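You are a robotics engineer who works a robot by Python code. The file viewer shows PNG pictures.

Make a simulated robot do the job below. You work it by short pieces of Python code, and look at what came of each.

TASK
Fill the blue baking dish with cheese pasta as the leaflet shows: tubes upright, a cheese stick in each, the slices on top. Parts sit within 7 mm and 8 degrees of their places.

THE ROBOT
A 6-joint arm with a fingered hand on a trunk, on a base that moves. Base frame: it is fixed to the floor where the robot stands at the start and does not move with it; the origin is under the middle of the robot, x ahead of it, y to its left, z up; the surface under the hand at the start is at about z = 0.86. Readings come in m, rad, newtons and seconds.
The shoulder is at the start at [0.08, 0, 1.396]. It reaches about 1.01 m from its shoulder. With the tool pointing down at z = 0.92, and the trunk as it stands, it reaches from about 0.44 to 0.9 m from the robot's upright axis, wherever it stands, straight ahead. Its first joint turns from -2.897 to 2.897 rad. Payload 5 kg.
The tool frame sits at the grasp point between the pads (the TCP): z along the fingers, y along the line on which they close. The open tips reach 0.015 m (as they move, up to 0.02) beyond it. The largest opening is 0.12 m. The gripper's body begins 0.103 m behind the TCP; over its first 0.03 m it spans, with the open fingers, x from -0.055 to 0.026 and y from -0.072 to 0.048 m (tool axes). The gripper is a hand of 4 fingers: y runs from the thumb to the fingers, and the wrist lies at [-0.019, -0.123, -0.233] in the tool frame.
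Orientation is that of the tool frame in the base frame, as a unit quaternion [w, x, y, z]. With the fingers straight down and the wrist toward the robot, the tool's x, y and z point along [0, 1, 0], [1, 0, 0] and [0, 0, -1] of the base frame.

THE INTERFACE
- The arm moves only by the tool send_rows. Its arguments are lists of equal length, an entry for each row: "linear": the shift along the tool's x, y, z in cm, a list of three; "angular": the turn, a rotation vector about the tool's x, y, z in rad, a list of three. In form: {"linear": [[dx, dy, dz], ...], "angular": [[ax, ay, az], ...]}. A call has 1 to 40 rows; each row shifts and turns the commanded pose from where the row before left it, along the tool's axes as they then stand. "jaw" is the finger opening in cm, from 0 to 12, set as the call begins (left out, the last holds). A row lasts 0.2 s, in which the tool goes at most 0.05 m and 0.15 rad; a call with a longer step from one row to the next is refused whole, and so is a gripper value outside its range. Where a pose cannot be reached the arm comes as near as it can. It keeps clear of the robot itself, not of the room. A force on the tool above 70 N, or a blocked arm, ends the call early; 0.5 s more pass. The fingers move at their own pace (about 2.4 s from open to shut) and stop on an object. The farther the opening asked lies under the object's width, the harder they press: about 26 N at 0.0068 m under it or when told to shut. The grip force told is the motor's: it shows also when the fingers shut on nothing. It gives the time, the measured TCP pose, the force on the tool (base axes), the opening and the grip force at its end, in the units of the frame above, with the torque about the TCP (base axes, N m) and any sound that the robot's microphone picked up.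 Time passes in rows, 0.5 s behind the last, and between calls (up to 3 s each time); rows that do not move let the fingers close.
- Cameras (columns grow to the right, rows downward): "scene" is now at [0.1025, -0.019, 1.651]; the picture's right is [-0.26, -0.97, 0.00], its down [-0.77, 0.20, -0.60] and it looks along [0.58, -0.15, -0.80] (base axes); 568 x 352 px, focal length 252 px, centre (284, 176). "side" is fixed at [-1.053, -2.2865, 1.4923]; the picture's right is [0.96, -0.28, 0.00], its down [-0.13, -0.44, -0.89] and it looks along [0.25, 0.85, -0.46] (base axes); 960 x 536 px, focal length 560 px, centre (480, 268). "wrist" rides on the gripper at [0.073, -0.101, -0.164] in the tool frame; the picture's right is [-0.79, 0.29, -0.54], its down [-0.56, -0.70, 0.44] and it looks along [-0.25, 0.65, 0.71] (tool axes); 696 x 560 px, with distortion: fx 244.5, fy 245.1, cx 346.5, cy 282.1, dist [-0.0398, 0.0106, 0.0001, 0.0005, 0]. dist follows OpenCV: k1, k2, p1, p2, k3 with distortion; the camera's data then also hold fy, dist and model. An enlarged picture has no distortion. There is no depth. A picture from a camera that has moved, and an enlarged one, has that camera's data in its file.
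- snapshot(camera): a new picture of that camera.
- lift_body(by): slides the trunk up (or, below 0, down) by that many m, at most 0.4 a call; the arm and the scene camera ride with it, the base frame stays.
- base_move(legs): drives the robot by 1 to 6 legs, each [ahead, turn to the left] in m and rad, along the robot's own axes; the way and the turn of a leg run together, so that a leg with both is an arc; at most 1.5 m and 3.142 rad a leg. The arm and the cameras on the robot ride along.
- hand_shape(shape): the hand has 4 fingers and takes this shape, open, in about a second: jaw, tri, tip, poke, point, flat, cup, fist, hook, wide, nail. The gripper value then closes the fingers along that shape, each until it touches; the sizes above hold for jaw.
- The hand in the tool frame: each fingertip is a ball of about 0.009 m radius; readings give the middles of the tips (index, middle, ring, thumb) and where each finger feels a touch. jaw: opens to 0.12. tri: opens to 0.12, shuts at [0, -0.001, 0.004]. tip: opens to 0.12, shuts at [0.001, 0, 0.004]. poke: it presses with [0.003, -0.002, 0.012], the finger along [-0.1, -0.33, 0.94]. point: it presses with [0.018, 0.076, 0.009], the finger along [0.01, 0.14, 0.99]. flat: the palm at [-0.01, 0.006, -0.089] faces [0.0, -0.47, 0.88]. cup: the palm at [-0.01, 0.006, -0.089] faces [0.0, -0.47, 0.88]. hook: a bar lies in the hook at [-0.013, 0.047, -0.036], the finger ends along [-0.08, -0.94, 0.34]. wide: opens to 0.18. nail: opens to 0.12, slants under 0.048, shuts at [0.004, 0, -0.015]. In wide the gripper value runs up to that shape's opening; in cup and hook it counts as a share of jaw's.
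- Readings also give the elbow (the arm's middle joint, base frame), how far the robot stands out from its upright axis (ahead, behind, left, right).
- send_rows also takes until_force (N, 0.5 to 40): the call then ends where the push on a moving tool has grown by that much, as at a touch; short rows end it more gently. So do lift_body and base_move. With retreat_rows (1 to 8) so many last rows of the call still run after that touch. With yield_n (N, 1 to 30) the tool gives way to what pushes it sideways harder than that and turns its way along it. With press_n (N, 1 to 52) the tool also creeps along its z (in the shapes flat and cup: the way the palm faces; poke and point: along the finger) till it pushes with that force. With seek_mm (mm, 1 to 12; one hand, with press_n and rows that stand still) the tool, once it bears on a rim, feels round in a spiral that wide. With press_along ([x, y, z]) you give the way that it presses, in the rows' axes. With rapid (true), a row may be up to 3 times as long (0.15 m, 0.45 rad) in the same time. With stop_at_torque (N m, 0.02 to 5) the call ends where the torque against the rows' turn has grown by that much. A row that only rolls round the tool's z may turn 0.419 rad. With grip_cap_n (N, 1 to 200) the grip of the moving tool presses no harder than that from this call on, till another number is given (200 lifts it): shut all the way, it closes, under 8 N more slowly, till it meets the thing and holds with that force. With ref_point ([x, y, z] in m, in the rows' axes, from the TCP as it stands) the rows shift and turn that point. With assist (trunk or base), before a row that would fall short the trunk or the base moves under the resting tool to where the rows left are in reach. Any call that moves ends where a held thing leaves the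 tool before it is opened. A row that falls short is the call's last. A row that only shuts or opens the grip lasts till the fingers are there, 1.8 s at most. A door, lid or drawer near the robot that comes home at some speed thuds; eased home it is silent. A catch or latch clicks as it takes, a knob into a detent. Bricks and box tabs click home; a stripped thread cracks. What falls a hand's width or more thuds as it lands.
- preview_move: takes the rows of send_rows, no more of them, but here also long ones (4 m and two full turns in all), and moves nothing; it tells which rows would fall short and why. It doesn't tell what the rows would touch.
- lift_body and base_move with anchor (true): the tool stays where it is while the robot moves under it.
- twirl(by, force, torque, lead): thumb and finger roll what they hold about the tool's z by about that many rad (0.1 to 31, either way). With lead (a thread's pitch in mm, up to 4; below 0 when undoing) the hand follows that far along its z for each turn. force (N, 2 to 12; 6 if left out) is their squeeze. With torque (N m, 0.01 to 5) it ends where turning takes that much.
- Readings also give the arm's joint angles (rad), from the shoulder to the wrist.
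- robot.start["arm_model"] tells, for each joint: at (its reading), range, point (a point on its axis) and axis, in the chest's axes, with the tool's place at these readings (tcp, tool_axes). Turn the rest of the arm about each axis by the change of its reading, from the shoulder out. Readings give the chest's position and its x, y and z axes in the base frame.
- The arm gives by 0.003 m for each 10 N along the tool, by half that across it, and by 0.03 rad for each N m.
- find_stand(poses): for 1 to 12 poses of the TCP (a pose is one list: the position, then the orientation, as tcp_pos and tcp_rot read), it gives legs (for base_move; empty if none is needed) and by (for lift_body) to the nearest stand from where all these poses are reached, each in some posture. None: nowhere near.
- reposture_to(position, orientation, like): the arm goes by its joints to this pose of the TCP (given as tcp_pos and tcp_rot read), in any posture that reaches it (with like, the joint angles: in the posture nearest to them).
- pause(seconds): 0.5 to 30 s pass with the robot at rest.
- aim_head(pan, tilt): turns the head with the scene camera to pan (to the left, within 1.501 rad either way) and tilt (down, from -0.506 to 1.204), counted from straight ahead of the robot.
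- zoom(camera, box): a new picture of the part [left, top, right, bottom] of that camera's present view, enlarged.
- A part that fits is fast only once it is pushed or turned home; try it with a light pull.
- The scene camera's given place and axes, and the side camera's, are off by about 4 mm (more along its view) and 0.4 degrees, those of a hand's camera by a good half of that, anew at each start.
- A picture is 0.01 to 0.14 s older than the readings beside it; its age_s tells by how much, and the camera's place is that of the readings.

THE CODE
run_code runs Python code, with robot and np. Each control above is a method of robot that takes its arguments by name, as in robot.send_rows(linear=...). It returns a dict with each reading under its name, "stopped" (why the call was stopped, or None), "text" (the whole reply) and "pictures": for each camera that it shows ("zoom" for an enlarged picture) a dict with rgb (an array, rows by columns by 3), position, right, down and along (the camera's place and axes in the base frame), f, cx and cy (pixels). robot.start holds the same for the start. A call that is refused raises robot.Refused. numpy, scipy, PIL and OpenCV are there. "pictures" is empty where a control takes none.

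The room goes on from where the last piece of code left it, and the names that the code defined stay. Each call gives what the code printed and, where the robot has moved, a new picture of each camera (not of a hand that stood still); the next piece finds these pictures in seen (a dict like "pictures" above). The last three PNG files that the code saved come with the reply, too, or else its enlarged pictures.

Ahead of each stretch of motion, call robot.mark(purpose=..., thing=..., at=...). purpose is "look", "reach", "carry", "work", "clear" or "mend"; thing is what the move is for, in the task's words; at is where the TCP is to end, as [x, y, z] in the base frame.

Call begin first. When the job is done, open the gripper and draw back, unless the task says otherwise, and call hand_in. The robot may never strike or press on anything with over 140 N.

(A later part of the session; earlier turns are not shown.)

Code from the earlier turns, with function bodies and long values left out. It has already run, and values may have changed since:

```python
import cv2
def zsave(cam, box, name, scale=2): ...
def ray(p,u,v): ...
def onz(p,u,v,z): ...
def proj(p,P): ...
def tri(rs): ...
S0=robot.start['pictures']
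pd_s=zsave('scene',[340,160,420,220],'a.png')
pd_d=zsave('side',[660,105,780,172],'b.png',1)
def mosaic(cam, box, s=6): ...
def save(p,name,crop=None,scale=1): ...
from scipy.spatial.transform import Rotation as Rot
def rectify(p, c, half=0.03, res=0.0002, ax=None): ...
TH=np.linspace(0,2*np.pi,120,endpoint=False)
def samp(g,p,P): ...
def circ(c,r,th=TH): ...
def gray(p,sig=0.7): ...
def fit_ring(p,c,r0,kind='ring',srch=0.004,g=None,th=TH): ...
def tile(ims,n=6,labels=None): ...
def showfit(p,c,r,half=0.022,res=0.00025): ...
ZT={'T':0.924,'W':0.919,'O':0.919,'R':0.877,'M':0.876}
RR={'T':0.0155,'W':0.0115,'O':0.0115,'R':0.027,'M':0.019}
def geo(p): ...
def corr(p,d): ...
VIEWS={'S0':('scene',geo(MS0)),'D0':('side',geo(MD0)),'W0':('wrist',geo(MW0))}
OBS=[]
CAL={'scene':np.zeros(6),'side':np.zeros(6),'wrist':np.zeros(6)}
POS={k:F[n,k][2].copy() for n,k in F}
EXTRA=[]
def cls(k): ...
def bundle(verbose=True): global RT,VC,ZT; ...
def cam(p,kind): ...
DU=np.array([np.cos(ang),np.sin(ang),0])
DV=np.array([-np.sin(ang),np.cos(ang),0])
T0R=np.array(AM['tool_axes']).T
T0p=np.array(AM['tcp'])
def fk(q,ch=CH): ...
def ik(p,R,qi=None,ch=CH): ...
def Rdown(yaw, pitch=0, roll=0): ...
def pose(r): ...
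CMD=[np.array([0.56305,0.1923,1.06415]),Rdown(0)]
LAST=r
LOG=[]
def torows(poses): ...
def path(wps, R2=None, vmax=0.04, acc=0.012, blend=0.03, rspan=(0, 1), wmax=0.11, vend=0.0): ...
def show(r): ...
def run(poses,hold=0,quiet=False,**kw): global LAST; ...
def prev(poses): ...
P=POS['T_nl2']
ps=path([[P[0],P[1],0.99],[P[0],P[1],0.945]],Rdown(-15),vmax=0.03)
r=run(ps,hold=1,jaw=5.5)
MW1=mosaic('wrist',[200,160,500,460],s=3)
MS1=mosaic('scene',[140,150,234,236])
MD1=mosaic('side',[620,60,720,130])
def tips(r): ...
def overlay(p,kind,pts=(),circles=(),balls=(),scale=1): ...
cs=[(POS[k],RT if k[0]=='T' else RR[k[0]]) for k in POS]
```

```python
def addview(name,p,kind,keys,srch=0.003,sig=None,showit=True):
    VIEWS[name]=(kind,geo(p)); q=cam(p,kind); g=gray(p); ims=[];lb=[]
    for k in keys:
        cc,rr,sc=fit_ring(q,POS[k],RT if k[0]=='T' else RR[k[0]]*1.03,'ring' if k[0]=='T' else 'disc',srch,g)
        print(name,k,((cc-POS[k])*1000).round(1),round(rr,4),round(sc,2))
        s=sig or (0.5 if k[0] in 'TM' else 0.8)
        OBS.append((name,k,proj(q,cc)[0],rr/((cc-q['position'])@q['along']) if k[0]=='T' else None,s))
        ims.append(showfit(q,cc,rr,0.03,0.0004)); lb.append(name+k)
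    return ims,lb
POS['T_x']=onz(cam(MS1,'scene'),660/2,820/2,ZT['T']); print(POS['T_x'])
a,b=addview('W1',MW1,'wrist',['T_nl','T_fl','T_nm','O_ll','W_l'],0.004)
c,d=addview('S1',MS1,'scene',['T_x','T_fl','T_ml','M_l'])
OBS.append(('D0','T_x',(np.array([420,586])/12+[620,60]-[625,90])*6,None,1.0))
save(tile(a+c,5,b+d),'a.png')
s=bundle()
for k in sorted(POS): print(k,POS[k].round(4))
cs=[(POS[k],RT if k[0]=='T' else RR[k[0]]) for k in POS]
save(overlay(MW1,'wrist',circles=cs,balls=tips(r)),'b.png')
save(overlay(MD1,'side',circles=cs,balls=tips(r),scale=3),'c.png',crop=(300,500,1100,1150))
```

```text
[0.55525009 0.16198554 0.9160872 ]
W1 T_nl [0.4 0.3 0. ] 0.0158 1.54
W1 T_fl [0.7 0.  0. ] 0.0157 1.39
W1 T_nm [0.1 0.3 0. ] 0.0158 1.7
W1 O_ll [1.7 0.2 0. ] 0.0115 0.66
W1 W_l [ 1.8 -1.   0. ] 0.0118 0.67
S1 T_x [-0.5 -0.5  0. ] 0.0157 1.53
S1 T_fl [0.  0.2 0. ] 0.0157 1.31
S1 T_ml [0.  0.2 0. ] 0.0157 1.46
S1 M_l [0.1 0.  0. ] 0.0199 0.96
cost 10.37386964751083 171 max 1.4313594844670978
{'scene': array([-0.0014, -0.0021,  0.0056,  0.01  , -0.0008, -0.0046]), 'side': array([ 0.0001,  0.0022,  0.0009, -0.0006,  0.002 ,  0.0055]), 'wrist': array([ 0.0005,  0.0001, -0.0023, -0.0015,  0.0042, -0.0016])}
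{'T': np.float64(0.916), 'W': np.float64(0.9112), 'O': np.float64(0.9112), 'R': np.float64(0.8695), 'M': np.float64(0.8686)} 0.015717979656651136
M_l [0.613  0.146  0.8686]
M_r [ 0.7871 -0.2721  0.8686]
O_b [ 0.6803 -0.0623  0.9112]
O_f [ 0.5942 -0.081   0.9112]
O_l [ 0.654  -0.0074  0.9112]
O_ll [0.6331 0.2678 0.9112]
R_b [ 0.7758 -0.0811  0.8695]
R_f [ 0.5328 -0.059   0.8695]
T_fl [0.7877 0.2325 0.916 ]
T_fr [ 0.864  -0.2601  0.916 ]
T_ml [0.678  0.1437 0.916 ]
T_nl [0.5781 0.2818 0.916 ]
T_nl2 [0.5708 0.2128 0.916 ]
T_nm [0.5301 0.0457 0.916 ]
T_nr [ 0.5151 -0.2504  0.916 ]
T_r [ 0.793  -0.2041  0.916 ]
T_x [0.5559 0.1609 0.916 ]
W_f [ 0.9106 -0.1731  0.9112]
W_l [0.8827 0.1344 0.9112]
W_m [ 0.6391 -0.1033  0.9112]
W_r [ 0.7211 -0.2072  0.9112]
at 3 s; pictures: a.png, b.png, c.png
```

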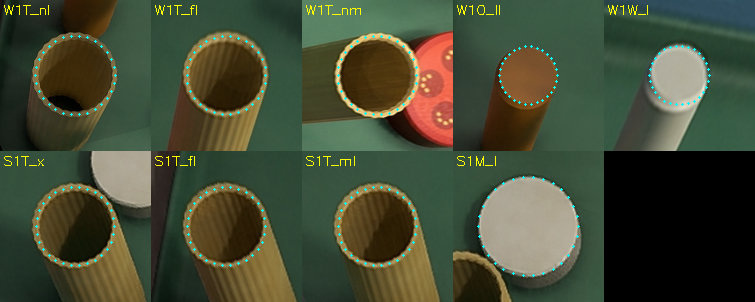

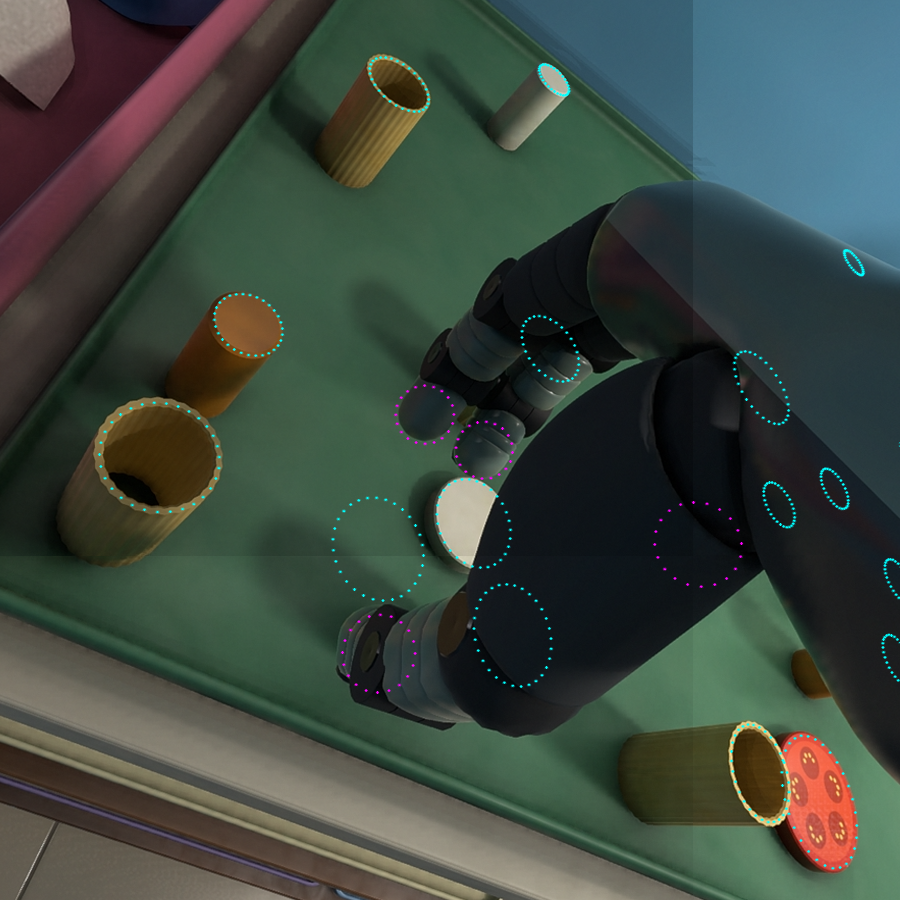

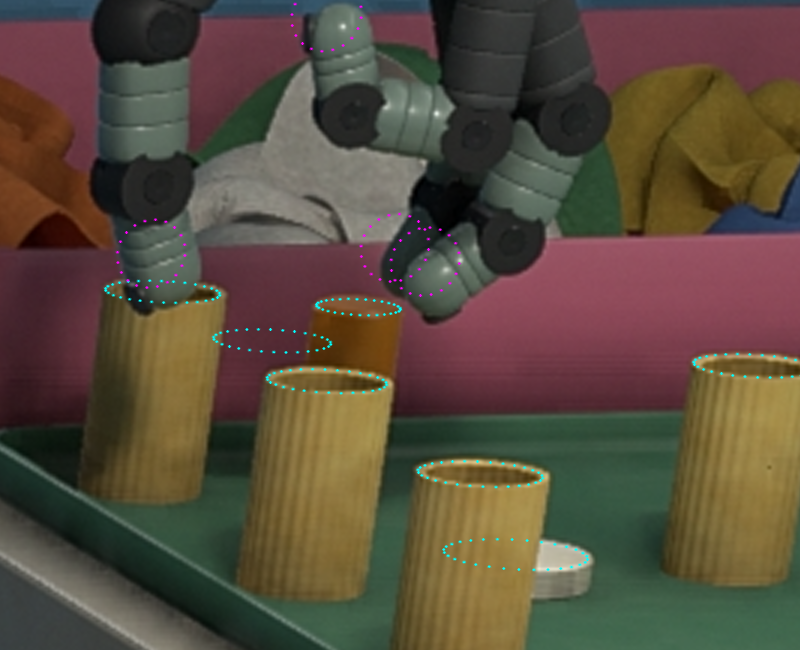

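```python
def zoomat(camn,P,w):
    base=robot.snapshot(camera=camn)['pictures'][camn]; q=cam(base,camn); q.pop('dist',None)
    u,v=proj(q,P)[0]; H,W=base['rgb'].shape[:2]; h=w*H/W
    l=np.clip(u-w/2,0,W-w); t=np.clip(v-h/2,0,H-h)
    return robot.zoom(camera=camn,box=[l,t,l+w,t+h])['pictures']['zoom']
tp=tips(r)
zw=zoomat('wrist',(tp[0]+tp[3])/2,150); zd=zoomat('side',(tp[0]+tp[3])/2+[0,0,0.02],60); zs=zoomat('scene',(tp[0]+tp[3])/2,70)
def bright(im,g=0.6): return (255*(im/255.)**g).astype(np.uint8)
save(bright(overlay(zw,'wrist',balls=tp,scale=1.6)),'a.png'); save(overlay(zd,'side',balls=tp),'b.png'); save(bright(overlay(zs,'scene',balls=tp,scale=2)),'c.png')
for z_,k in ((zw,'wrist'),(zd,'side'),(zs,'scene')): print(proj(cam(z_,k),tp).round(1), z_['f'],z_['position'])
```

```text
[[380.4 115.9]
 [471.1 170.2]
 [797.1 313.6]
 [310.2 480.3]] 1121.5 [0.4924 0.3097 1.108 ]
[[579.5 331.7]
 [606.5 344. ]
 [518.8 125.8]
 [362.9 337. ]] 8959.2 [-1.053  -2.2865  1.4923]
[[294.4  97.6]
 [351.6  94.5]
 [320.7  99.7]
 [274.  259. ]] 2041.3 [ 0.1025 -0.019   1.651 ]
at 3 s; pictures: a.png, b.png, c.png
```

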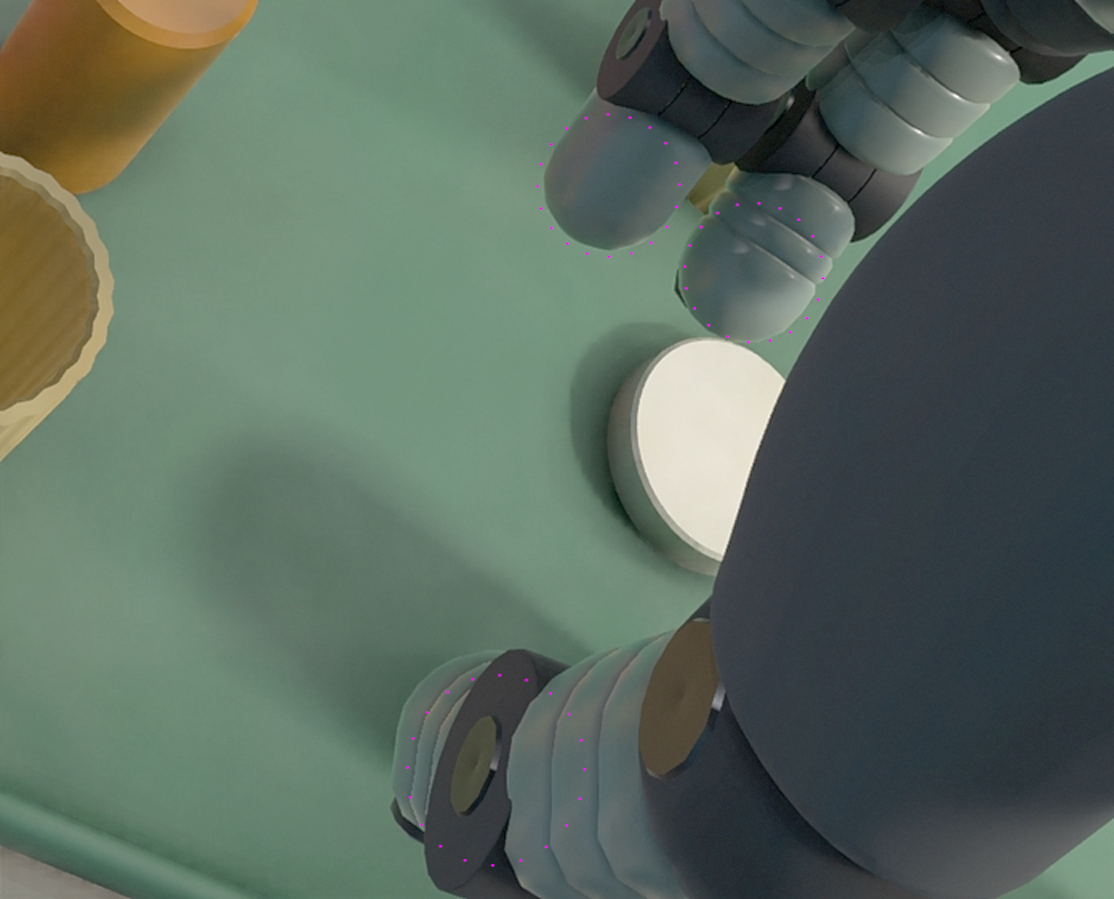

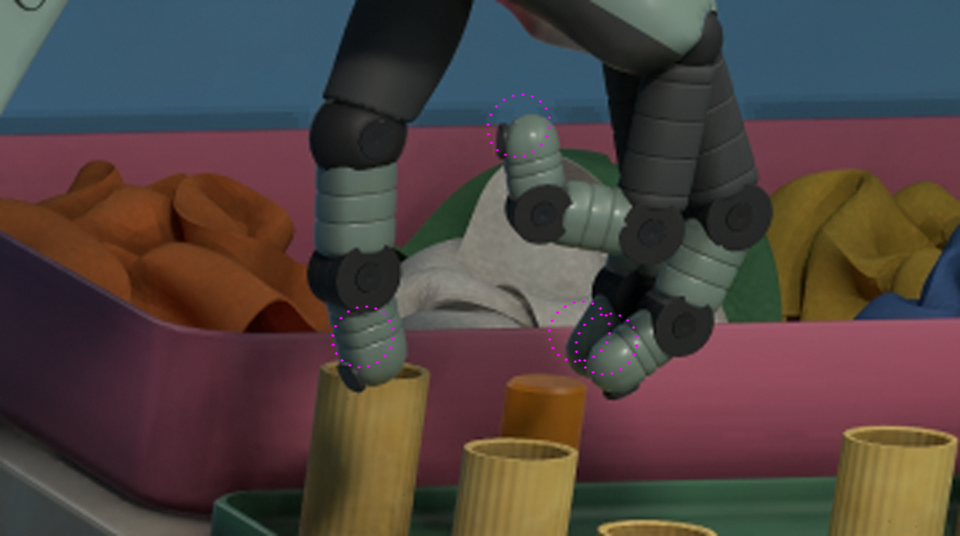

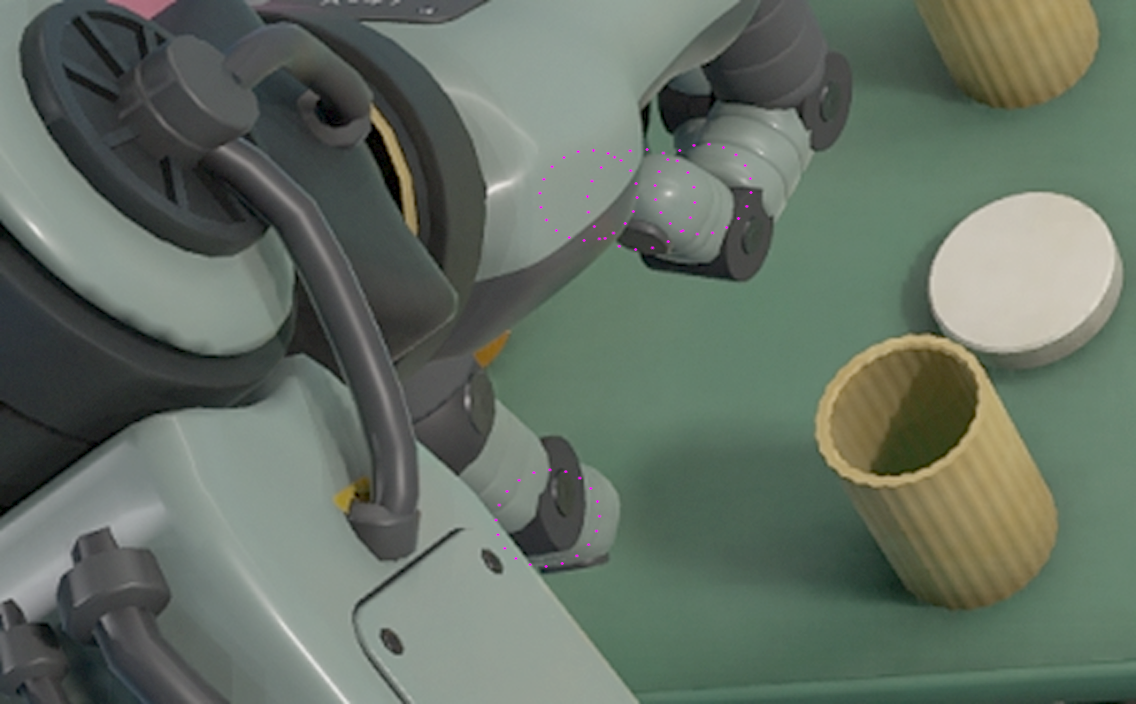

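```python
TIPOBS=[]
def addtip(p,kind,P,uv,sig_mm=0.7): TIPOBS.append((geo(p),kind,np.array(P),np.array(uv,float),sig_mm))
def tipres(cal,z,pos):
    out=[]
    for p,kind,P,uv,s in TIPOBS:
        q=corr(p,cal[kind]); dep=(P-q['position'])@q['along']
        out+=list((proj(q,P)[0]-uv)*dep/q['f']*1000/s)
    return out
EXTRA[:]=[tipres]
for i,uv in enumerate([(594,350),(618,365),(533,139),(375,355)]): addtip(zd,'side',tp[i],uv)
addtip(zs,'scene',tp[3],(572/2,515/2),1.0); addtip(zs,'scene',tp[2],(668/2,198/2),1.0)
addtip(zw,'wrist',tp[0],(609/1.6,185/1.6),0.4); addtip(zw,'wrist',tp[1],(748/1.6,275/1.6),0.4)
s=bundle(); print(np.round(tipres(CAL,0,0),1))
for k in sorted(POS): print(k,POS[k].round(4))
```

```text
cost 18.029087537039906 187 max 2.4390190535622462
{'scene': array([-0.0026, -0.0023,  0.0007,  0.0101, -0.0021, -0.0054]), 'side': array([ 0.0004, -0.0005,  0.0029,  0.0001,  0.0013,  0.0037]), 'wrist': array([ 0.0007, -0.0005, -0.0088, -0.0005,  0.004 , -0.0024])}
{'T': np.float64(0.9213), 'W': np.float64(0.9165), 'O': np.float64(0.9164), 'R': np.float64(0.8748), 'M': np.float64(0.874)} 0.015699537470054217
[-0.9 -0.1  0.5 -1.3 -0.6  2.1  0.1 -0.1 -0.1 -0.5 -0.5 -0.4 -0.2  1.
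  0.5 -0.8]
M_l [0.6096 0.1487 0.874 ]
M_r [ 0.784  -0.2684  0.874 ]
O_b [ 0.6771 -0.0592  0.9164]
O_f [ 0.5911 -0.078   0.9164]
O_l [ 0.6508 -0.0044  0.9164]
O_ll [0.6296 0.2705 0.9164]
R_b [ 0.7725 -0.0778  0.8748]
R_f [ 0.5298 -0.0561  0.8748]
T_fl [0.7841 0.2353 0.9213]
T_fr [ 0.8608 -0.2564  0.9213]
T_ml [0.6745 0.1465 0.9213]
T_nl [0.5746 0.2844 0.9213]
T_nl2 [0.5674 0.2153 0.9213]
T_nm [0.5269 0.0484 0.9213]
T_nr [ 0.5124 -0.2472  0.9213]
T_r [ 0.7899 -0.2007  0.9213]
T_x [0.5526 0.1635 0.9213]
W_f [ 0.9071 -0.1695  0.9165]
W_l [0.8789 0.1375 0.9165]
W_m [ 0.6359 -0.1002  0.9165]
W_r [ 0.718  -0.2038  0.9165]
at 3 s; pictures: none, as the robot has not moved
```

```python
P=POS['T_x']
robot.mark(purpose='reach',thing='pasta tube',at=[P[0],P[1],0.917])
ps=path([[0.562,0.19,0.955],[P[0],P[1]+0.004,0.953],[P[0],P[1],0.943]],Rdown(-25),vmax=0.03,blend=0.012)
r=run(ps,hold=1)
cs=[(POS[k],RT if k[0]=='T' else RR[k[0]]) for k in POS if k!='T_nl2']
MW2=mosaic('wrist',[200,160,500,460],s=3)
tp=tips(r); zd=zoomat('side',(tp[0]+tp[3])/2,70)
save(bright(overlay(MW2,'wrist',circles=cs,balls=tp),0.8),'a.png'); save(overlay(zd,'side',circles=cs,balls=tp),'b.png')
```

```text
t 4.2 stop None tcp [0.5551 0.1623 0.9411] err mm [ 2.5 -1.2 -1.9] deg [ 0.12 -0.19  0.09] F [0.4, -0.4, -0.7] gap 0.0554 grip 0.0 chest 1.3958
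    fingertips: [[0.0112, 0.0351, 0.0046], [-0.0117, 0.0363, 0.0039], [-0.0332, -0.0075, -0.0655], [-0.0006, -0.0366, 0.0033]]
    joints allow a turn about the tool's z of: [0.524, -2.094]
at 4 s; pictures: scene, wrist, side, a.png, b.png
```

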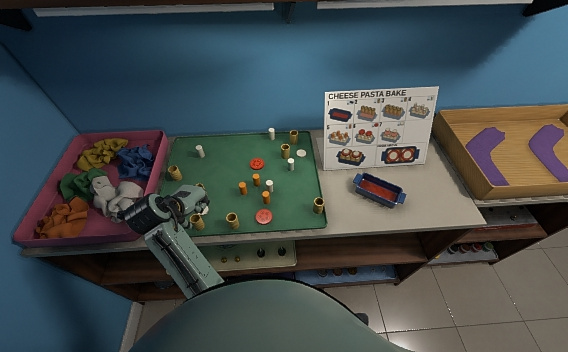

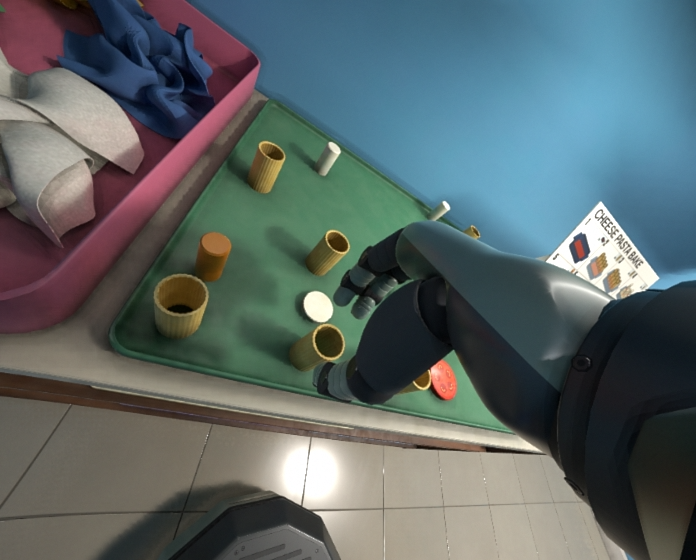

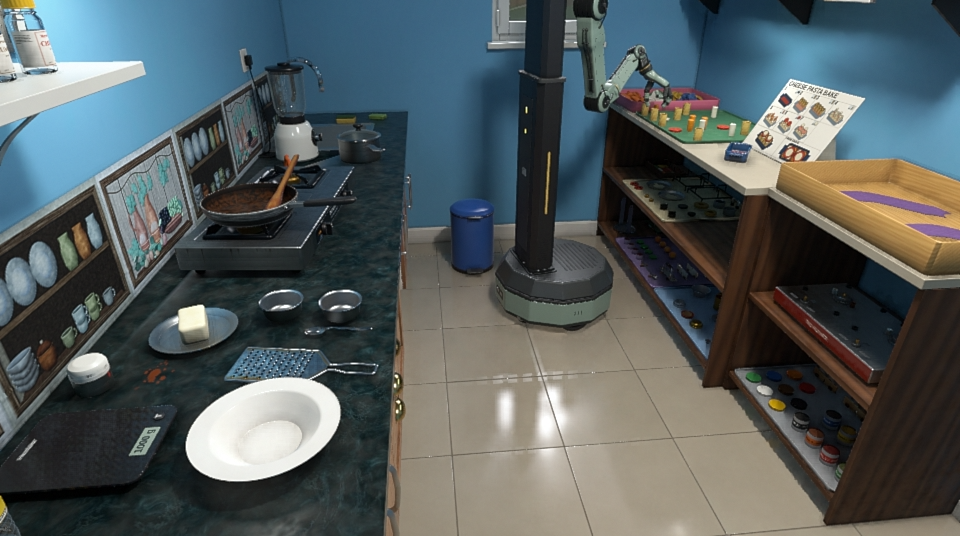

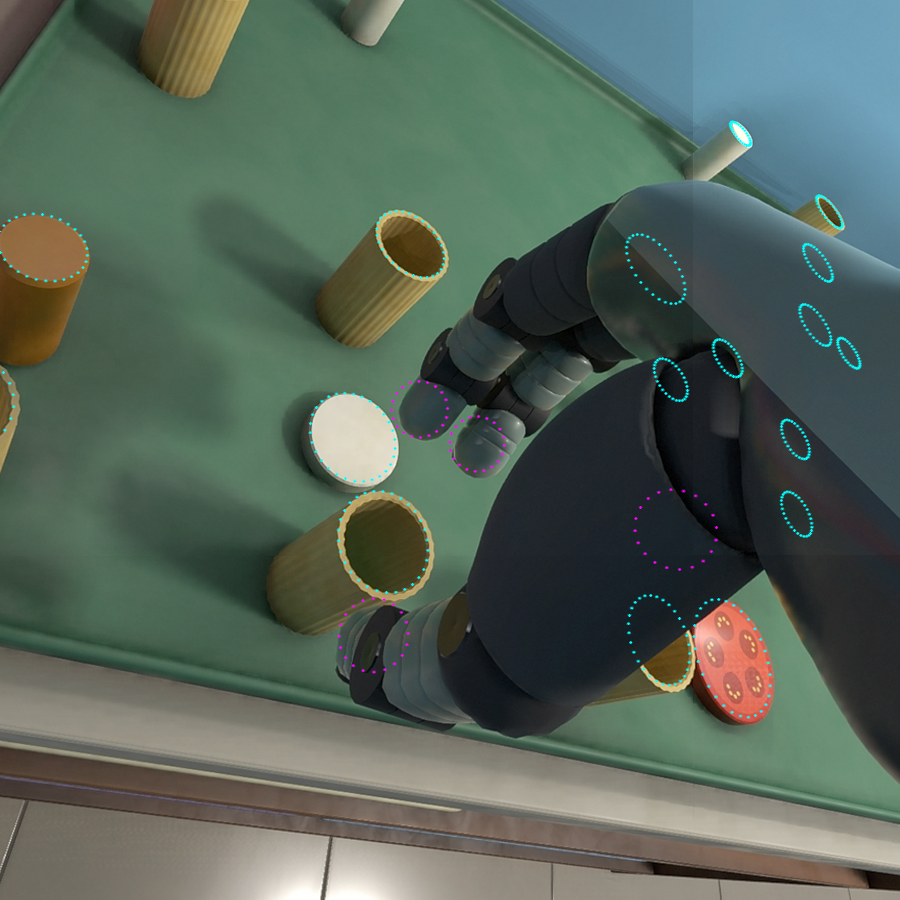

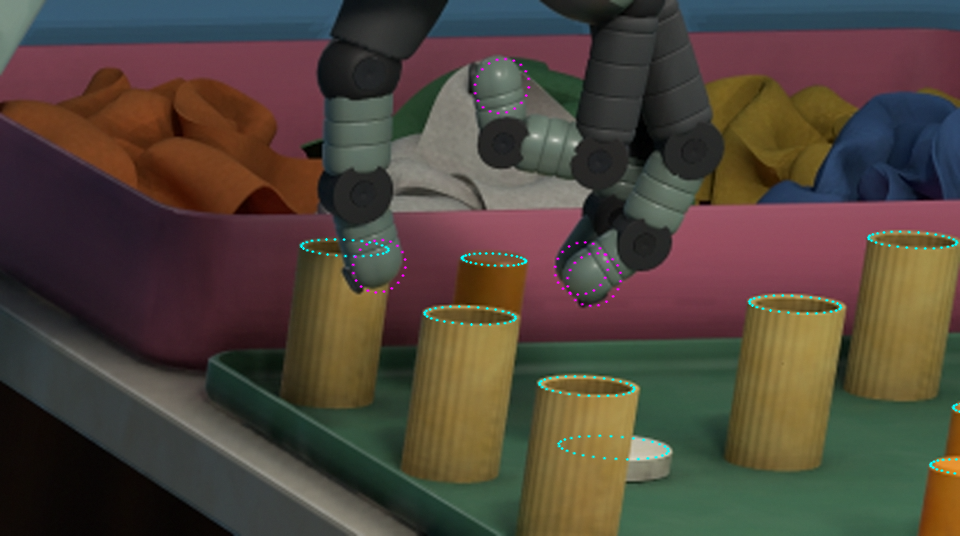

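```python
def camtool(r,p):
    t,R=pose(r); B=np.stack([p['right'],p['down'],p['along']],1)
    return R.T@(p['position']-t), R.T@B
print(camtool(robot.start,S0['wrist']))
print(camtool(LOG[0][2],MW1)); print(camtool(r,MW2)); print(camtool(r,r['pictures']['wrist']))
sn=robot.snapshot(camera='wrist'); print(sn['text']); print(sn.keys())
for L in LOG: 
    a,b,_=fk(np.array(L[2]['joint angles']),np.array(L[2]['chest position'])); print(a.round(4),L[2]['tcp_pos'],L[0], L[2]['tcp_rot'])
print(fk(np.array(robot.start['joint angles']),np.array(robot.start['chest position']))[0])
prev([tuple(CMD)])
print(CMD[0]+np.array(r['fingertips'])@CMD[1].T); print(tips(r))
```

```text
(array([ 0.072 , -0.1001, -0.1635]), array([[-0.789 , -0.5605, -0.2515],
       [ 0.2889, -0.6998,  0.6532],
       [-0.5423,  0.4428,  0.7141]]))
(array([ 0.07450424, -0.09997673, -0.1643552 ]), array([[-0.78851378, -0.56025391, -0.25379818],
       [ 0.28786727, -0.70084293,  0.65257066],
       [-0.54341942,  0.44148509,  0.71395307]]))
(array([ 0.07195194, -0.102806  , -0.16617995]), array([[-0.78863232, -0.56169165, -0.25021615],
       [ 0.29004912, -0.69850772,  0.65412077],
       [-0.54223922,  0.44330666,  0.71376959]]))
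Traceback (most recent call last):
  File "code20", line 6, in <module>
    print(camtool(LOG[0][2],MW1)); print(camtool(r,MW2)); print(camtool(r,r['pictures']['wrist']))
                                                                          ~~~~~~~~~~~~~^^^^^^^^^
KeyError: 'wrist'
at 4 s; pictures: none, as the robot has not moved
```

```python
print(r['pictures'].keys())
print(camtool(r,seen['wrist']), seen['wrist']['position'], MW2['position'])
sn=robot.snapshot(camera='wrist'); print(sn['text']); print(sn.keys())
for L in LOG: 
    a,b,_=fk(np.array(L[2]['joint angles']),np.array(L[2]['chest position'])); print(a.round(4),L[2]['tcp_pos'],L[0], L[2]['tcp_rot'])
print(fk(np.array(robot.start['joint angles']),np.array(robot.start['chest position']))[0])
prev([tuple(CMD)])
print(CMD[0]+np.array(r['fingertips'])@CMD[1].T); print(tips(r))
```

```text
dict_keys([])
(array([ 0.07195194, -0.102806  , -0.16617995]), array([[-0.78863232, -0.56169165, -0.25021615],
       [ 0.29004912, -0.69850772,  0.65412077],
       [-0.54223922,  0.44330666,  0.71376959]])) [0.4916 0.2705 1.1073] [0.4916 0.2705 1.1073]
taken
dict_keys(['stopped', 'text', 'taken', 'pictures'])
[0.5704 0.2138 0.9437] [0.5701, 0.2126, 0.9434] [0.56986939 0.21324696 0.945     ] [-0.001, 0.792, 0.61, 0.001]
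[0.5541 0.1635 0.9423] [0.5551, 0.1623, 0.9411] [0.55257878 0.16348379 0.943     ] [0.0, 0.843, 0.538, 0.002]
[0.56380777 0.19168854 1.06320968]
every row is in reach
fingertips at the last pose, as now bent (base frame): [[0.591, 0.157, 0.937], [0.581, 0.136, 0.938], [0.532, 0.136, 1.007], [0.52, 0.178, 0.939]]
[[0.58912351 0.15880053 0.9384    ]
 [0.58053312 0.13753894 0.9391    ]
 [0.53175055 0.13656401 1.0085    ]
 [0.51915435 0.17840783 0.9397    ]]
[[0.5916675  0.15768507 0.93661333]
 [0.58310895 0.13640832 0.93723869]
 [0.53409429 0.13520608 1.0064714 ]
 [0.52166296 0.17717767 0.93771925]]
at 4 s; pictures: scene, wrist, side
```

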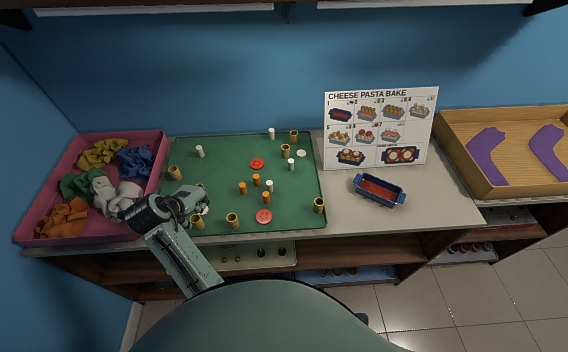

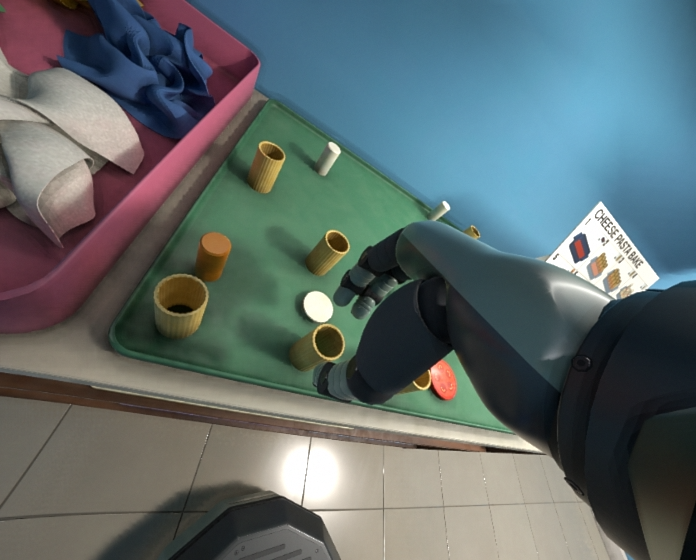

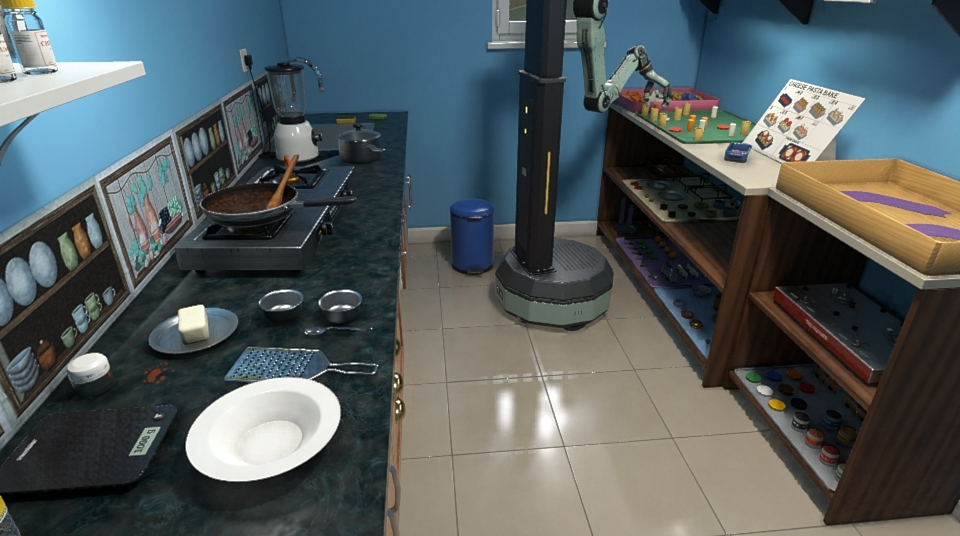

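```python
B0=np.stack([S0['wrist'][k] for k in ('right','down','along')],1)
Rt0=Rot.from_matrix(T0R).as_matrix()
MCT=Rt0.T@B0; OCT=Rt0.T@(S0['wrist']['position']-(T0p+[0,0,1.3959])); print(OCT)
def toolof(p):
    B=np.stack([p['right'],p['down'],p['along']],1); R=Rot.from_matrix(B@MCT.T).as_matrix()
    return p['position']-R@OCT,R
for p,L in ((MW1,LOG[0]),(MW2,LOG[1])):
    t,R=toolof(p); print(t.round(4),((t-L[0])*1000).round(1),np.degrees(Rot.from_matrix(R@L[1].T).as_rotvec()).round(2))
def tips(r=None,p=None):
    t,R=toolof(p or robot.snapshot(camera='wrist')['pictures']['wrist']); return t+np.array((r or LAST)['fingertips'])@R.T
tp1=tips(LOG[0][2],MW1); tp2=tips(LOG[1][2],MW2)
for i,j in enumerate((0,1,2,3,3,2,0,1)): TIPOBS[i]=TIPOBS[i][:2]+(tp1[j],)+TIPOBS[i][3:]
for i,uv in ((1,(592,274)),(2,(499,83)),(3,(373,261))): addtip(zd,'side',tp2[i],uv)
MW2b=mosaic('wrist',[120,110,500,400],s=3)
a,b=addview('W2',MW2b,'wrist',['T_x','T_ml','T_nl','T_fl','M_l','O_ll','W_l','W_f'],0.003)
save(tile(a,4,b),'a.png')
s=bundle(); print(np.round(tipres(CAL,0,0),1)); print({k:(v*1000).round(1) for k,v in VC.items()})
for k in sorted(POS): print(k,POS[k].round(4))
t,R=toolof(MW2); print(R.T@(POS['T_x']-t))
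```

```text
[ 0.07327571 -0.10079268 -0.1640707 ]
[0.5709 0.2133 0.9437] [ 1.1  0.  -1.3] [0.09 0.02 0.12]
[0.553  0.1621 0.9432] [ 0.5 -1.4  0.2] [ 0.14 -0.24  0.2 ]
W2 T_x [-1.3 -1.1  0. ] 0.0158 1.77
W2 T_ml [-0.6 -1.   0. ] 0.0158 1.64
W2 T_nl [-0.8 -0.8  0. ] 0.0159 1.39
W2 T_fl [ 0.1 -0.7  0. ] 0.0158 1.37
W2 M_l [-1.1 -0.8  0. ] 0.0199 0.98
W2 O_ll [-0.2 -0.4  0. ] 0.0114 0.75
W2 W_l [ 1.8 -1.5  0. ] 0.0117 0.67
W2 W_f [-0.2 -1.2  0. ] 0.0131 0.67
cost 27.28006163818703 219 max 2.4132689074829985
{'scene': array([-0.003 , -0.0033, -0.0007,  0.0095, -0.0017, -0.0053]), 'side': array([-0.0003, -0.0005,  0.0029,  0.0002,  0.0017,  0.0035]), 'wrist': array([-0.    , -0.0017, -0.0087, -0.0015,  0.0057, -0.0027])}
{'T': np.float64(0.9218), 'W': np.float64(0.9171), 'O': np.float64(0.9169), 'R': np.float64(0.8752), 'M': np.float64(0.8743)} 0.015714454778041648
[-0.6 -0.1  0.7 -1.2 -0.3  2.   0.4 -0.2 -0.3 -0.9 -0.8 -0.6 -0.1  0.9
  0.6 -0.9 -1.2  0.7 -0.8 -0.6  0.9  0.6]
{'S0': array([ 0.,  0., -0., -0.,  0., -0.]), 'D0': array([ 0., -0., -0.,  0.,  0.,  0.]), 'W0': array([-0. , -0.2, -0.1,  0.2, -0. ,  0.7]), 'W1': array([ 0.3,  0.6, -0.1, -0.3,  0.4, -1. ]), 'S1': array([ 0.1,  0.1,  0. , -0.1,  0.1, -0. ]), 'W2': array([-0.6, -0.4,  0.2, -0.1, -0.4,  0. ])}
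M_l [0.6098 0.1491 0.8743]
M_r [ 0.7843 -0.2686  0.8743]
O_b [ 0.6773 -0.0591  0.9169]
O_f [ 0.5913 -0.0779  0.9169]
O_l [ 0.651  -0.0043  0.9169]
O_ll [0.6302 0.2709 0.9169]
R_b [ 0.7728 -0.0778  0.8752]
R_f [ 0.53   -0.056   0.8752]
T_fl [0.7844 0.2356 0.9218]
T_fr [ 0.8611 -0.2565  0.9218]
T_ml [0.6747 0.1468 0.9218]
T_nl [0.575  0.2846 0.9218]
T_nl2 [0.5677 0.2157 0.9218]
T_nm [0.5273 0.0488 0.9218]
T_nr [ 0.5124 -0.2474  0.9218]
T_r [ 0.7901 -0.2007  0.9218]
T_x [0.5526 0.1638 0.9218]
W_f [ 0.9073 -0.1695  0.9171]
W_l [0.8794 0.1376 0.9171]
W_m [ 0.6361 -0.1001  0.9171]
W_r [ 0.7181 -0.2039  0.9171]
[ 0.00120912 -0.00120368  0.02145264]
at 4 s; pictures: a.png
```

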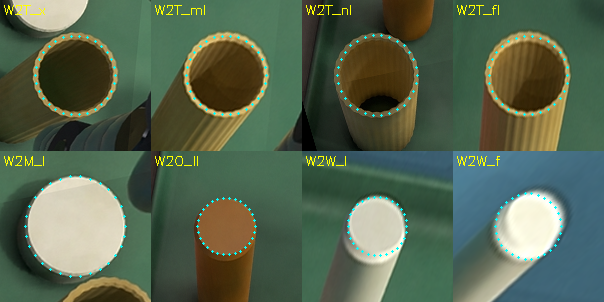

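```python
g=CMD[0]+CMD[1]@np.array([0.0005,-0.0015,0.0235])
robot.mark(purpose='reach',thing='pasta tube',at=g.tolist())
r=run(path([g],vmax=0.012))
r=run([],hold=1,jaw=0,grip_cap_n=6)
def look(extra_c=(),w=70,names=('a.png','b.png','c.png'),P=None,ww=170,ws=70):
    sn=robot.snapshot(camera='wrist')['pictures']['wrist']; t,R=toolof(sn); tp=tips(LAST,sn)
    P=t+R@[0,0,0.025] if P is None else P
    out={}
    for k,wd,nm in (('wrist',ww,names[0]),('side',w,names[1]),('scene',ws,names[2])):
        z_=zoomat(k,P,wd); out[k]=z_
        if nm: save(bright(overlay(z_,k,circles=extra_c,balls=tp,scale=1.5 if k!='side' else 1),0.8),nm)
    return out
Z=look([(POS['T_x'],RT),(POS['T_x']-[0,0,0.056],0.0167)])
```

```text
t 5.1 stop None tcp [0.5509 0.1639 0.9189] err mm [-0.5 -0.7 -0.6] deg [ 0.06 -0.1   0.25] F [0.4, 0.5, -1.1] gap 0.0554 grip 0.1 chest 1.3958
    fingertips: [[0.0112, 0.0351, 0.0046], [-0.0117, 0.0363, 0.0039], [-0.0332, -0.0075, -0.0655], [-0.0006, -0.0366, 0.0033]]
    joints allow a turn about the tool's z of: [0.524, -2.094]
t 7.2 stop None tcp [0.5511 0.1639 0.9192] err mm [-0.3 -0.7 -0.3] deg [-0.04 -0.16  0.25] F [0.2, 0.0, 0.1] gap 0.0289 grip 5.8 chest 1.3958
    mean force: [0.17, 0.12, 0.0]
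    fingertips: [[0.0111, 0.022, 0.0039], [-0.011, 0.0205, 0.0041], [-0.0324, -0.008, -0.0715], [0.0008, -0.0235, 0.0028]]
    touch: [[0.0072, 0.0161, 0.0045], [-0.0085, 0.015, 0.0042], -, [0.0011, -0.016, 0.0032]]
    joints allow a turn about the tool's z of: [0.524, -2.094]
at 7 s; pictures: scene, wrist, side, a.png, b.png, c.png
```

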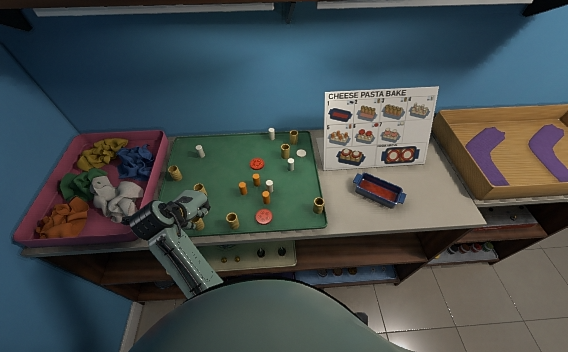

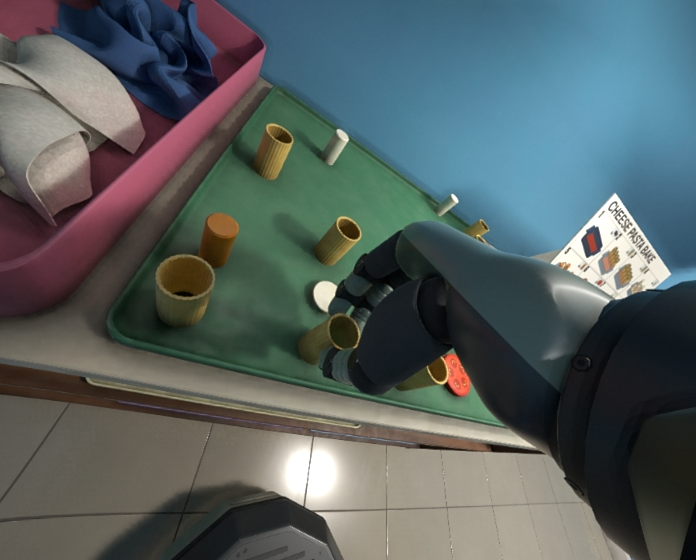

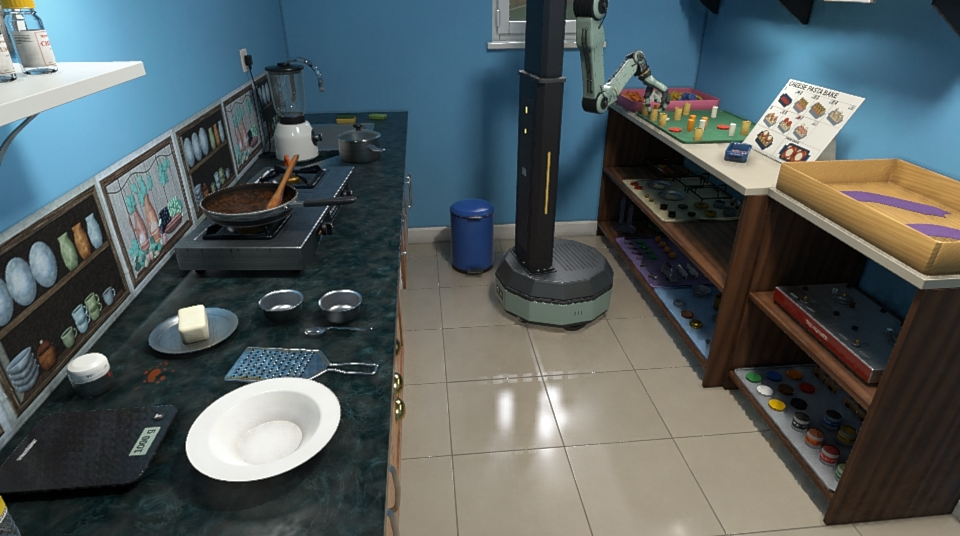

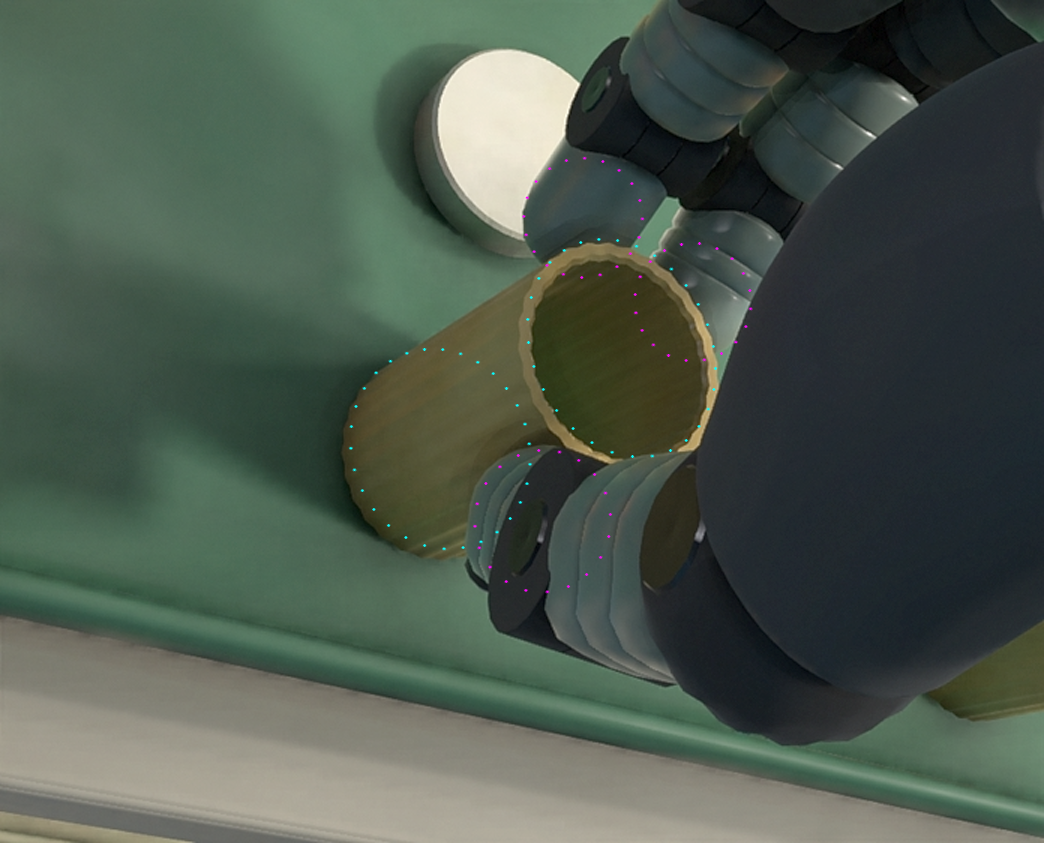

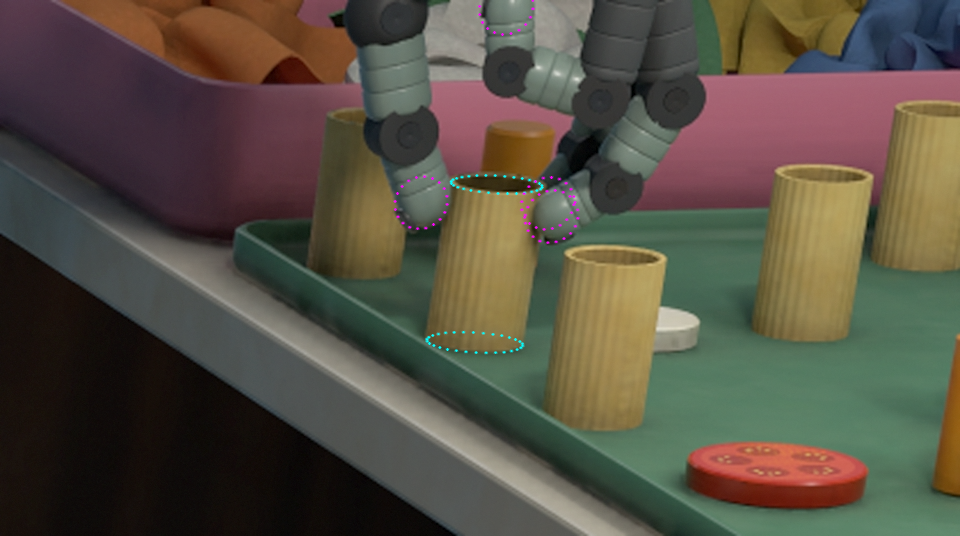

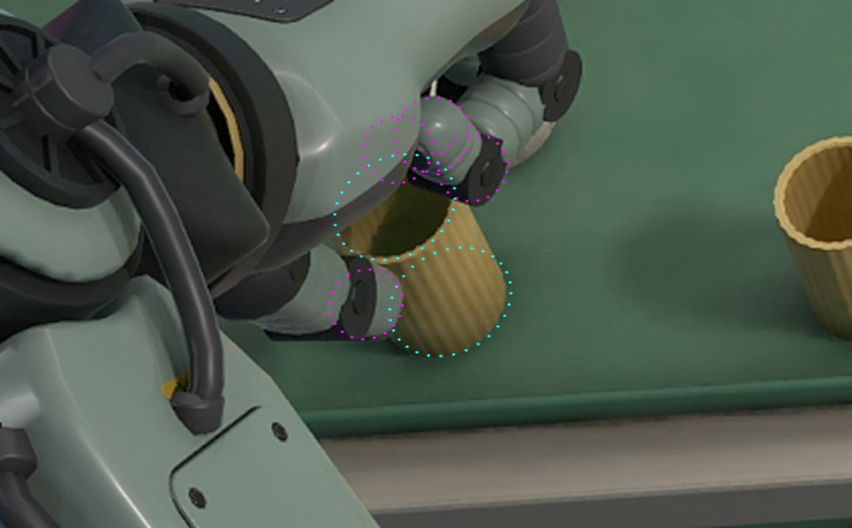

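```python
cS2=cam(pd_s,'scene'); cD=cam(pd_d,'side')
for a,b in (((837,510),(555,387)),((879,402),(662,396))):
    print(tri([ray(cS2,a[0]/2,a[1]/2),ray(cD,*b)]))
hs=[onz(cS2,u/2,v/2,0.898) for u,v in ((303,156),(251,252),(879,402),(837,510))]
DC=np.mean(hs,0); d=(hs[2]+hs[3]-hs[0]-hs[1]); DANG=np.arctan2(d[1],d[0]); print(DC,np.degrees(DANG))
def setdish(c,ang):
    global DC,DANG,DU,DV,DYAW
    DC=np.array([c[0],c[1],0.]);DANG=ang
    DU=np.array([np.cos(ang),np.sin(ang),0]); DV=np.array([-np.sin(ang),np.cos(ang),0]); DYAW=np.degrees(ang)+90
def D(u,v,z): return DC+DU*u+DV*v+np.array([0,0,z])
def toD(P): return np.array([(P-DC)@DU,(P-DC)@DV,P[2]])
setdish(DC,DANG)
tg=D(-0.0516,0.0173,0.972)
p0=CMD[0]
ps=path([[p0[0],p0[1],1.008],[tg[0],tg[1],1.008],tg],Rdown(DYAW),vmax=0.045,blend=0.035,rspan=(0.1,0.9))
print(len(ps),tg); prev(ps)
robot.mark(purpose='carry',thing='pasta tube',at=D(-0.0516,0.0173,0.92).tolist())
r=run(ps,hold=1)
Z=look(P=D(0,0,0.92),ww=260,w=80,ws=90)
```

```text
(array([ 0.44599401, -0.53584055,  0.89745614]), [np.float64(0.0003739855224649603), np.float64(0.00037398552246508657)])
(array([ 0.47795677, -0.56886068,  0.89872127]), [np.float64(0.0009512669772601469), np.float64(0.0009512669772600553)])
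[ 0.527784  -0.4870692  0.898    ] -135.40829285729683
20 [ 0.57667525 -0.46316323  0.972     ]
every row is in reach
fingertips at the last pose, as now bent (base frame): [[0.601, -0.472, 0.967], [0.584, -0.487, 0.967], [0.548, -0.482, 1.042], [0.561, -0.446, 0.968]]
t 11.8 stop None tcp [ 0.5774 -0.4648  0.9701] err mm [ 0.7 -1.6 -1.9] deg [-0.02  0.36  0.08] F [-0.2, 0.3, 0.0] gap 0.028 grip 6.1 chest 1.3958
    fingertips: [[0.0111, 0.022, 0.0039], [-0.011, 0.0205, 0.0041], [-0.0327, -0.0048, -0.0782], [0.0004, -0.0238, 0.0031]]
    touch: [[0.0076, 0.0167, 0.0041], [-0.0078, 0.0141, 0.0041], -, [0.0009, -0.0164, 0.0029]]
    joints allow a turn about the tool's z of: [1.92, -1.571]
at 12 s; pictures: scene, wrist, side, a.png, b.png, c.png
```

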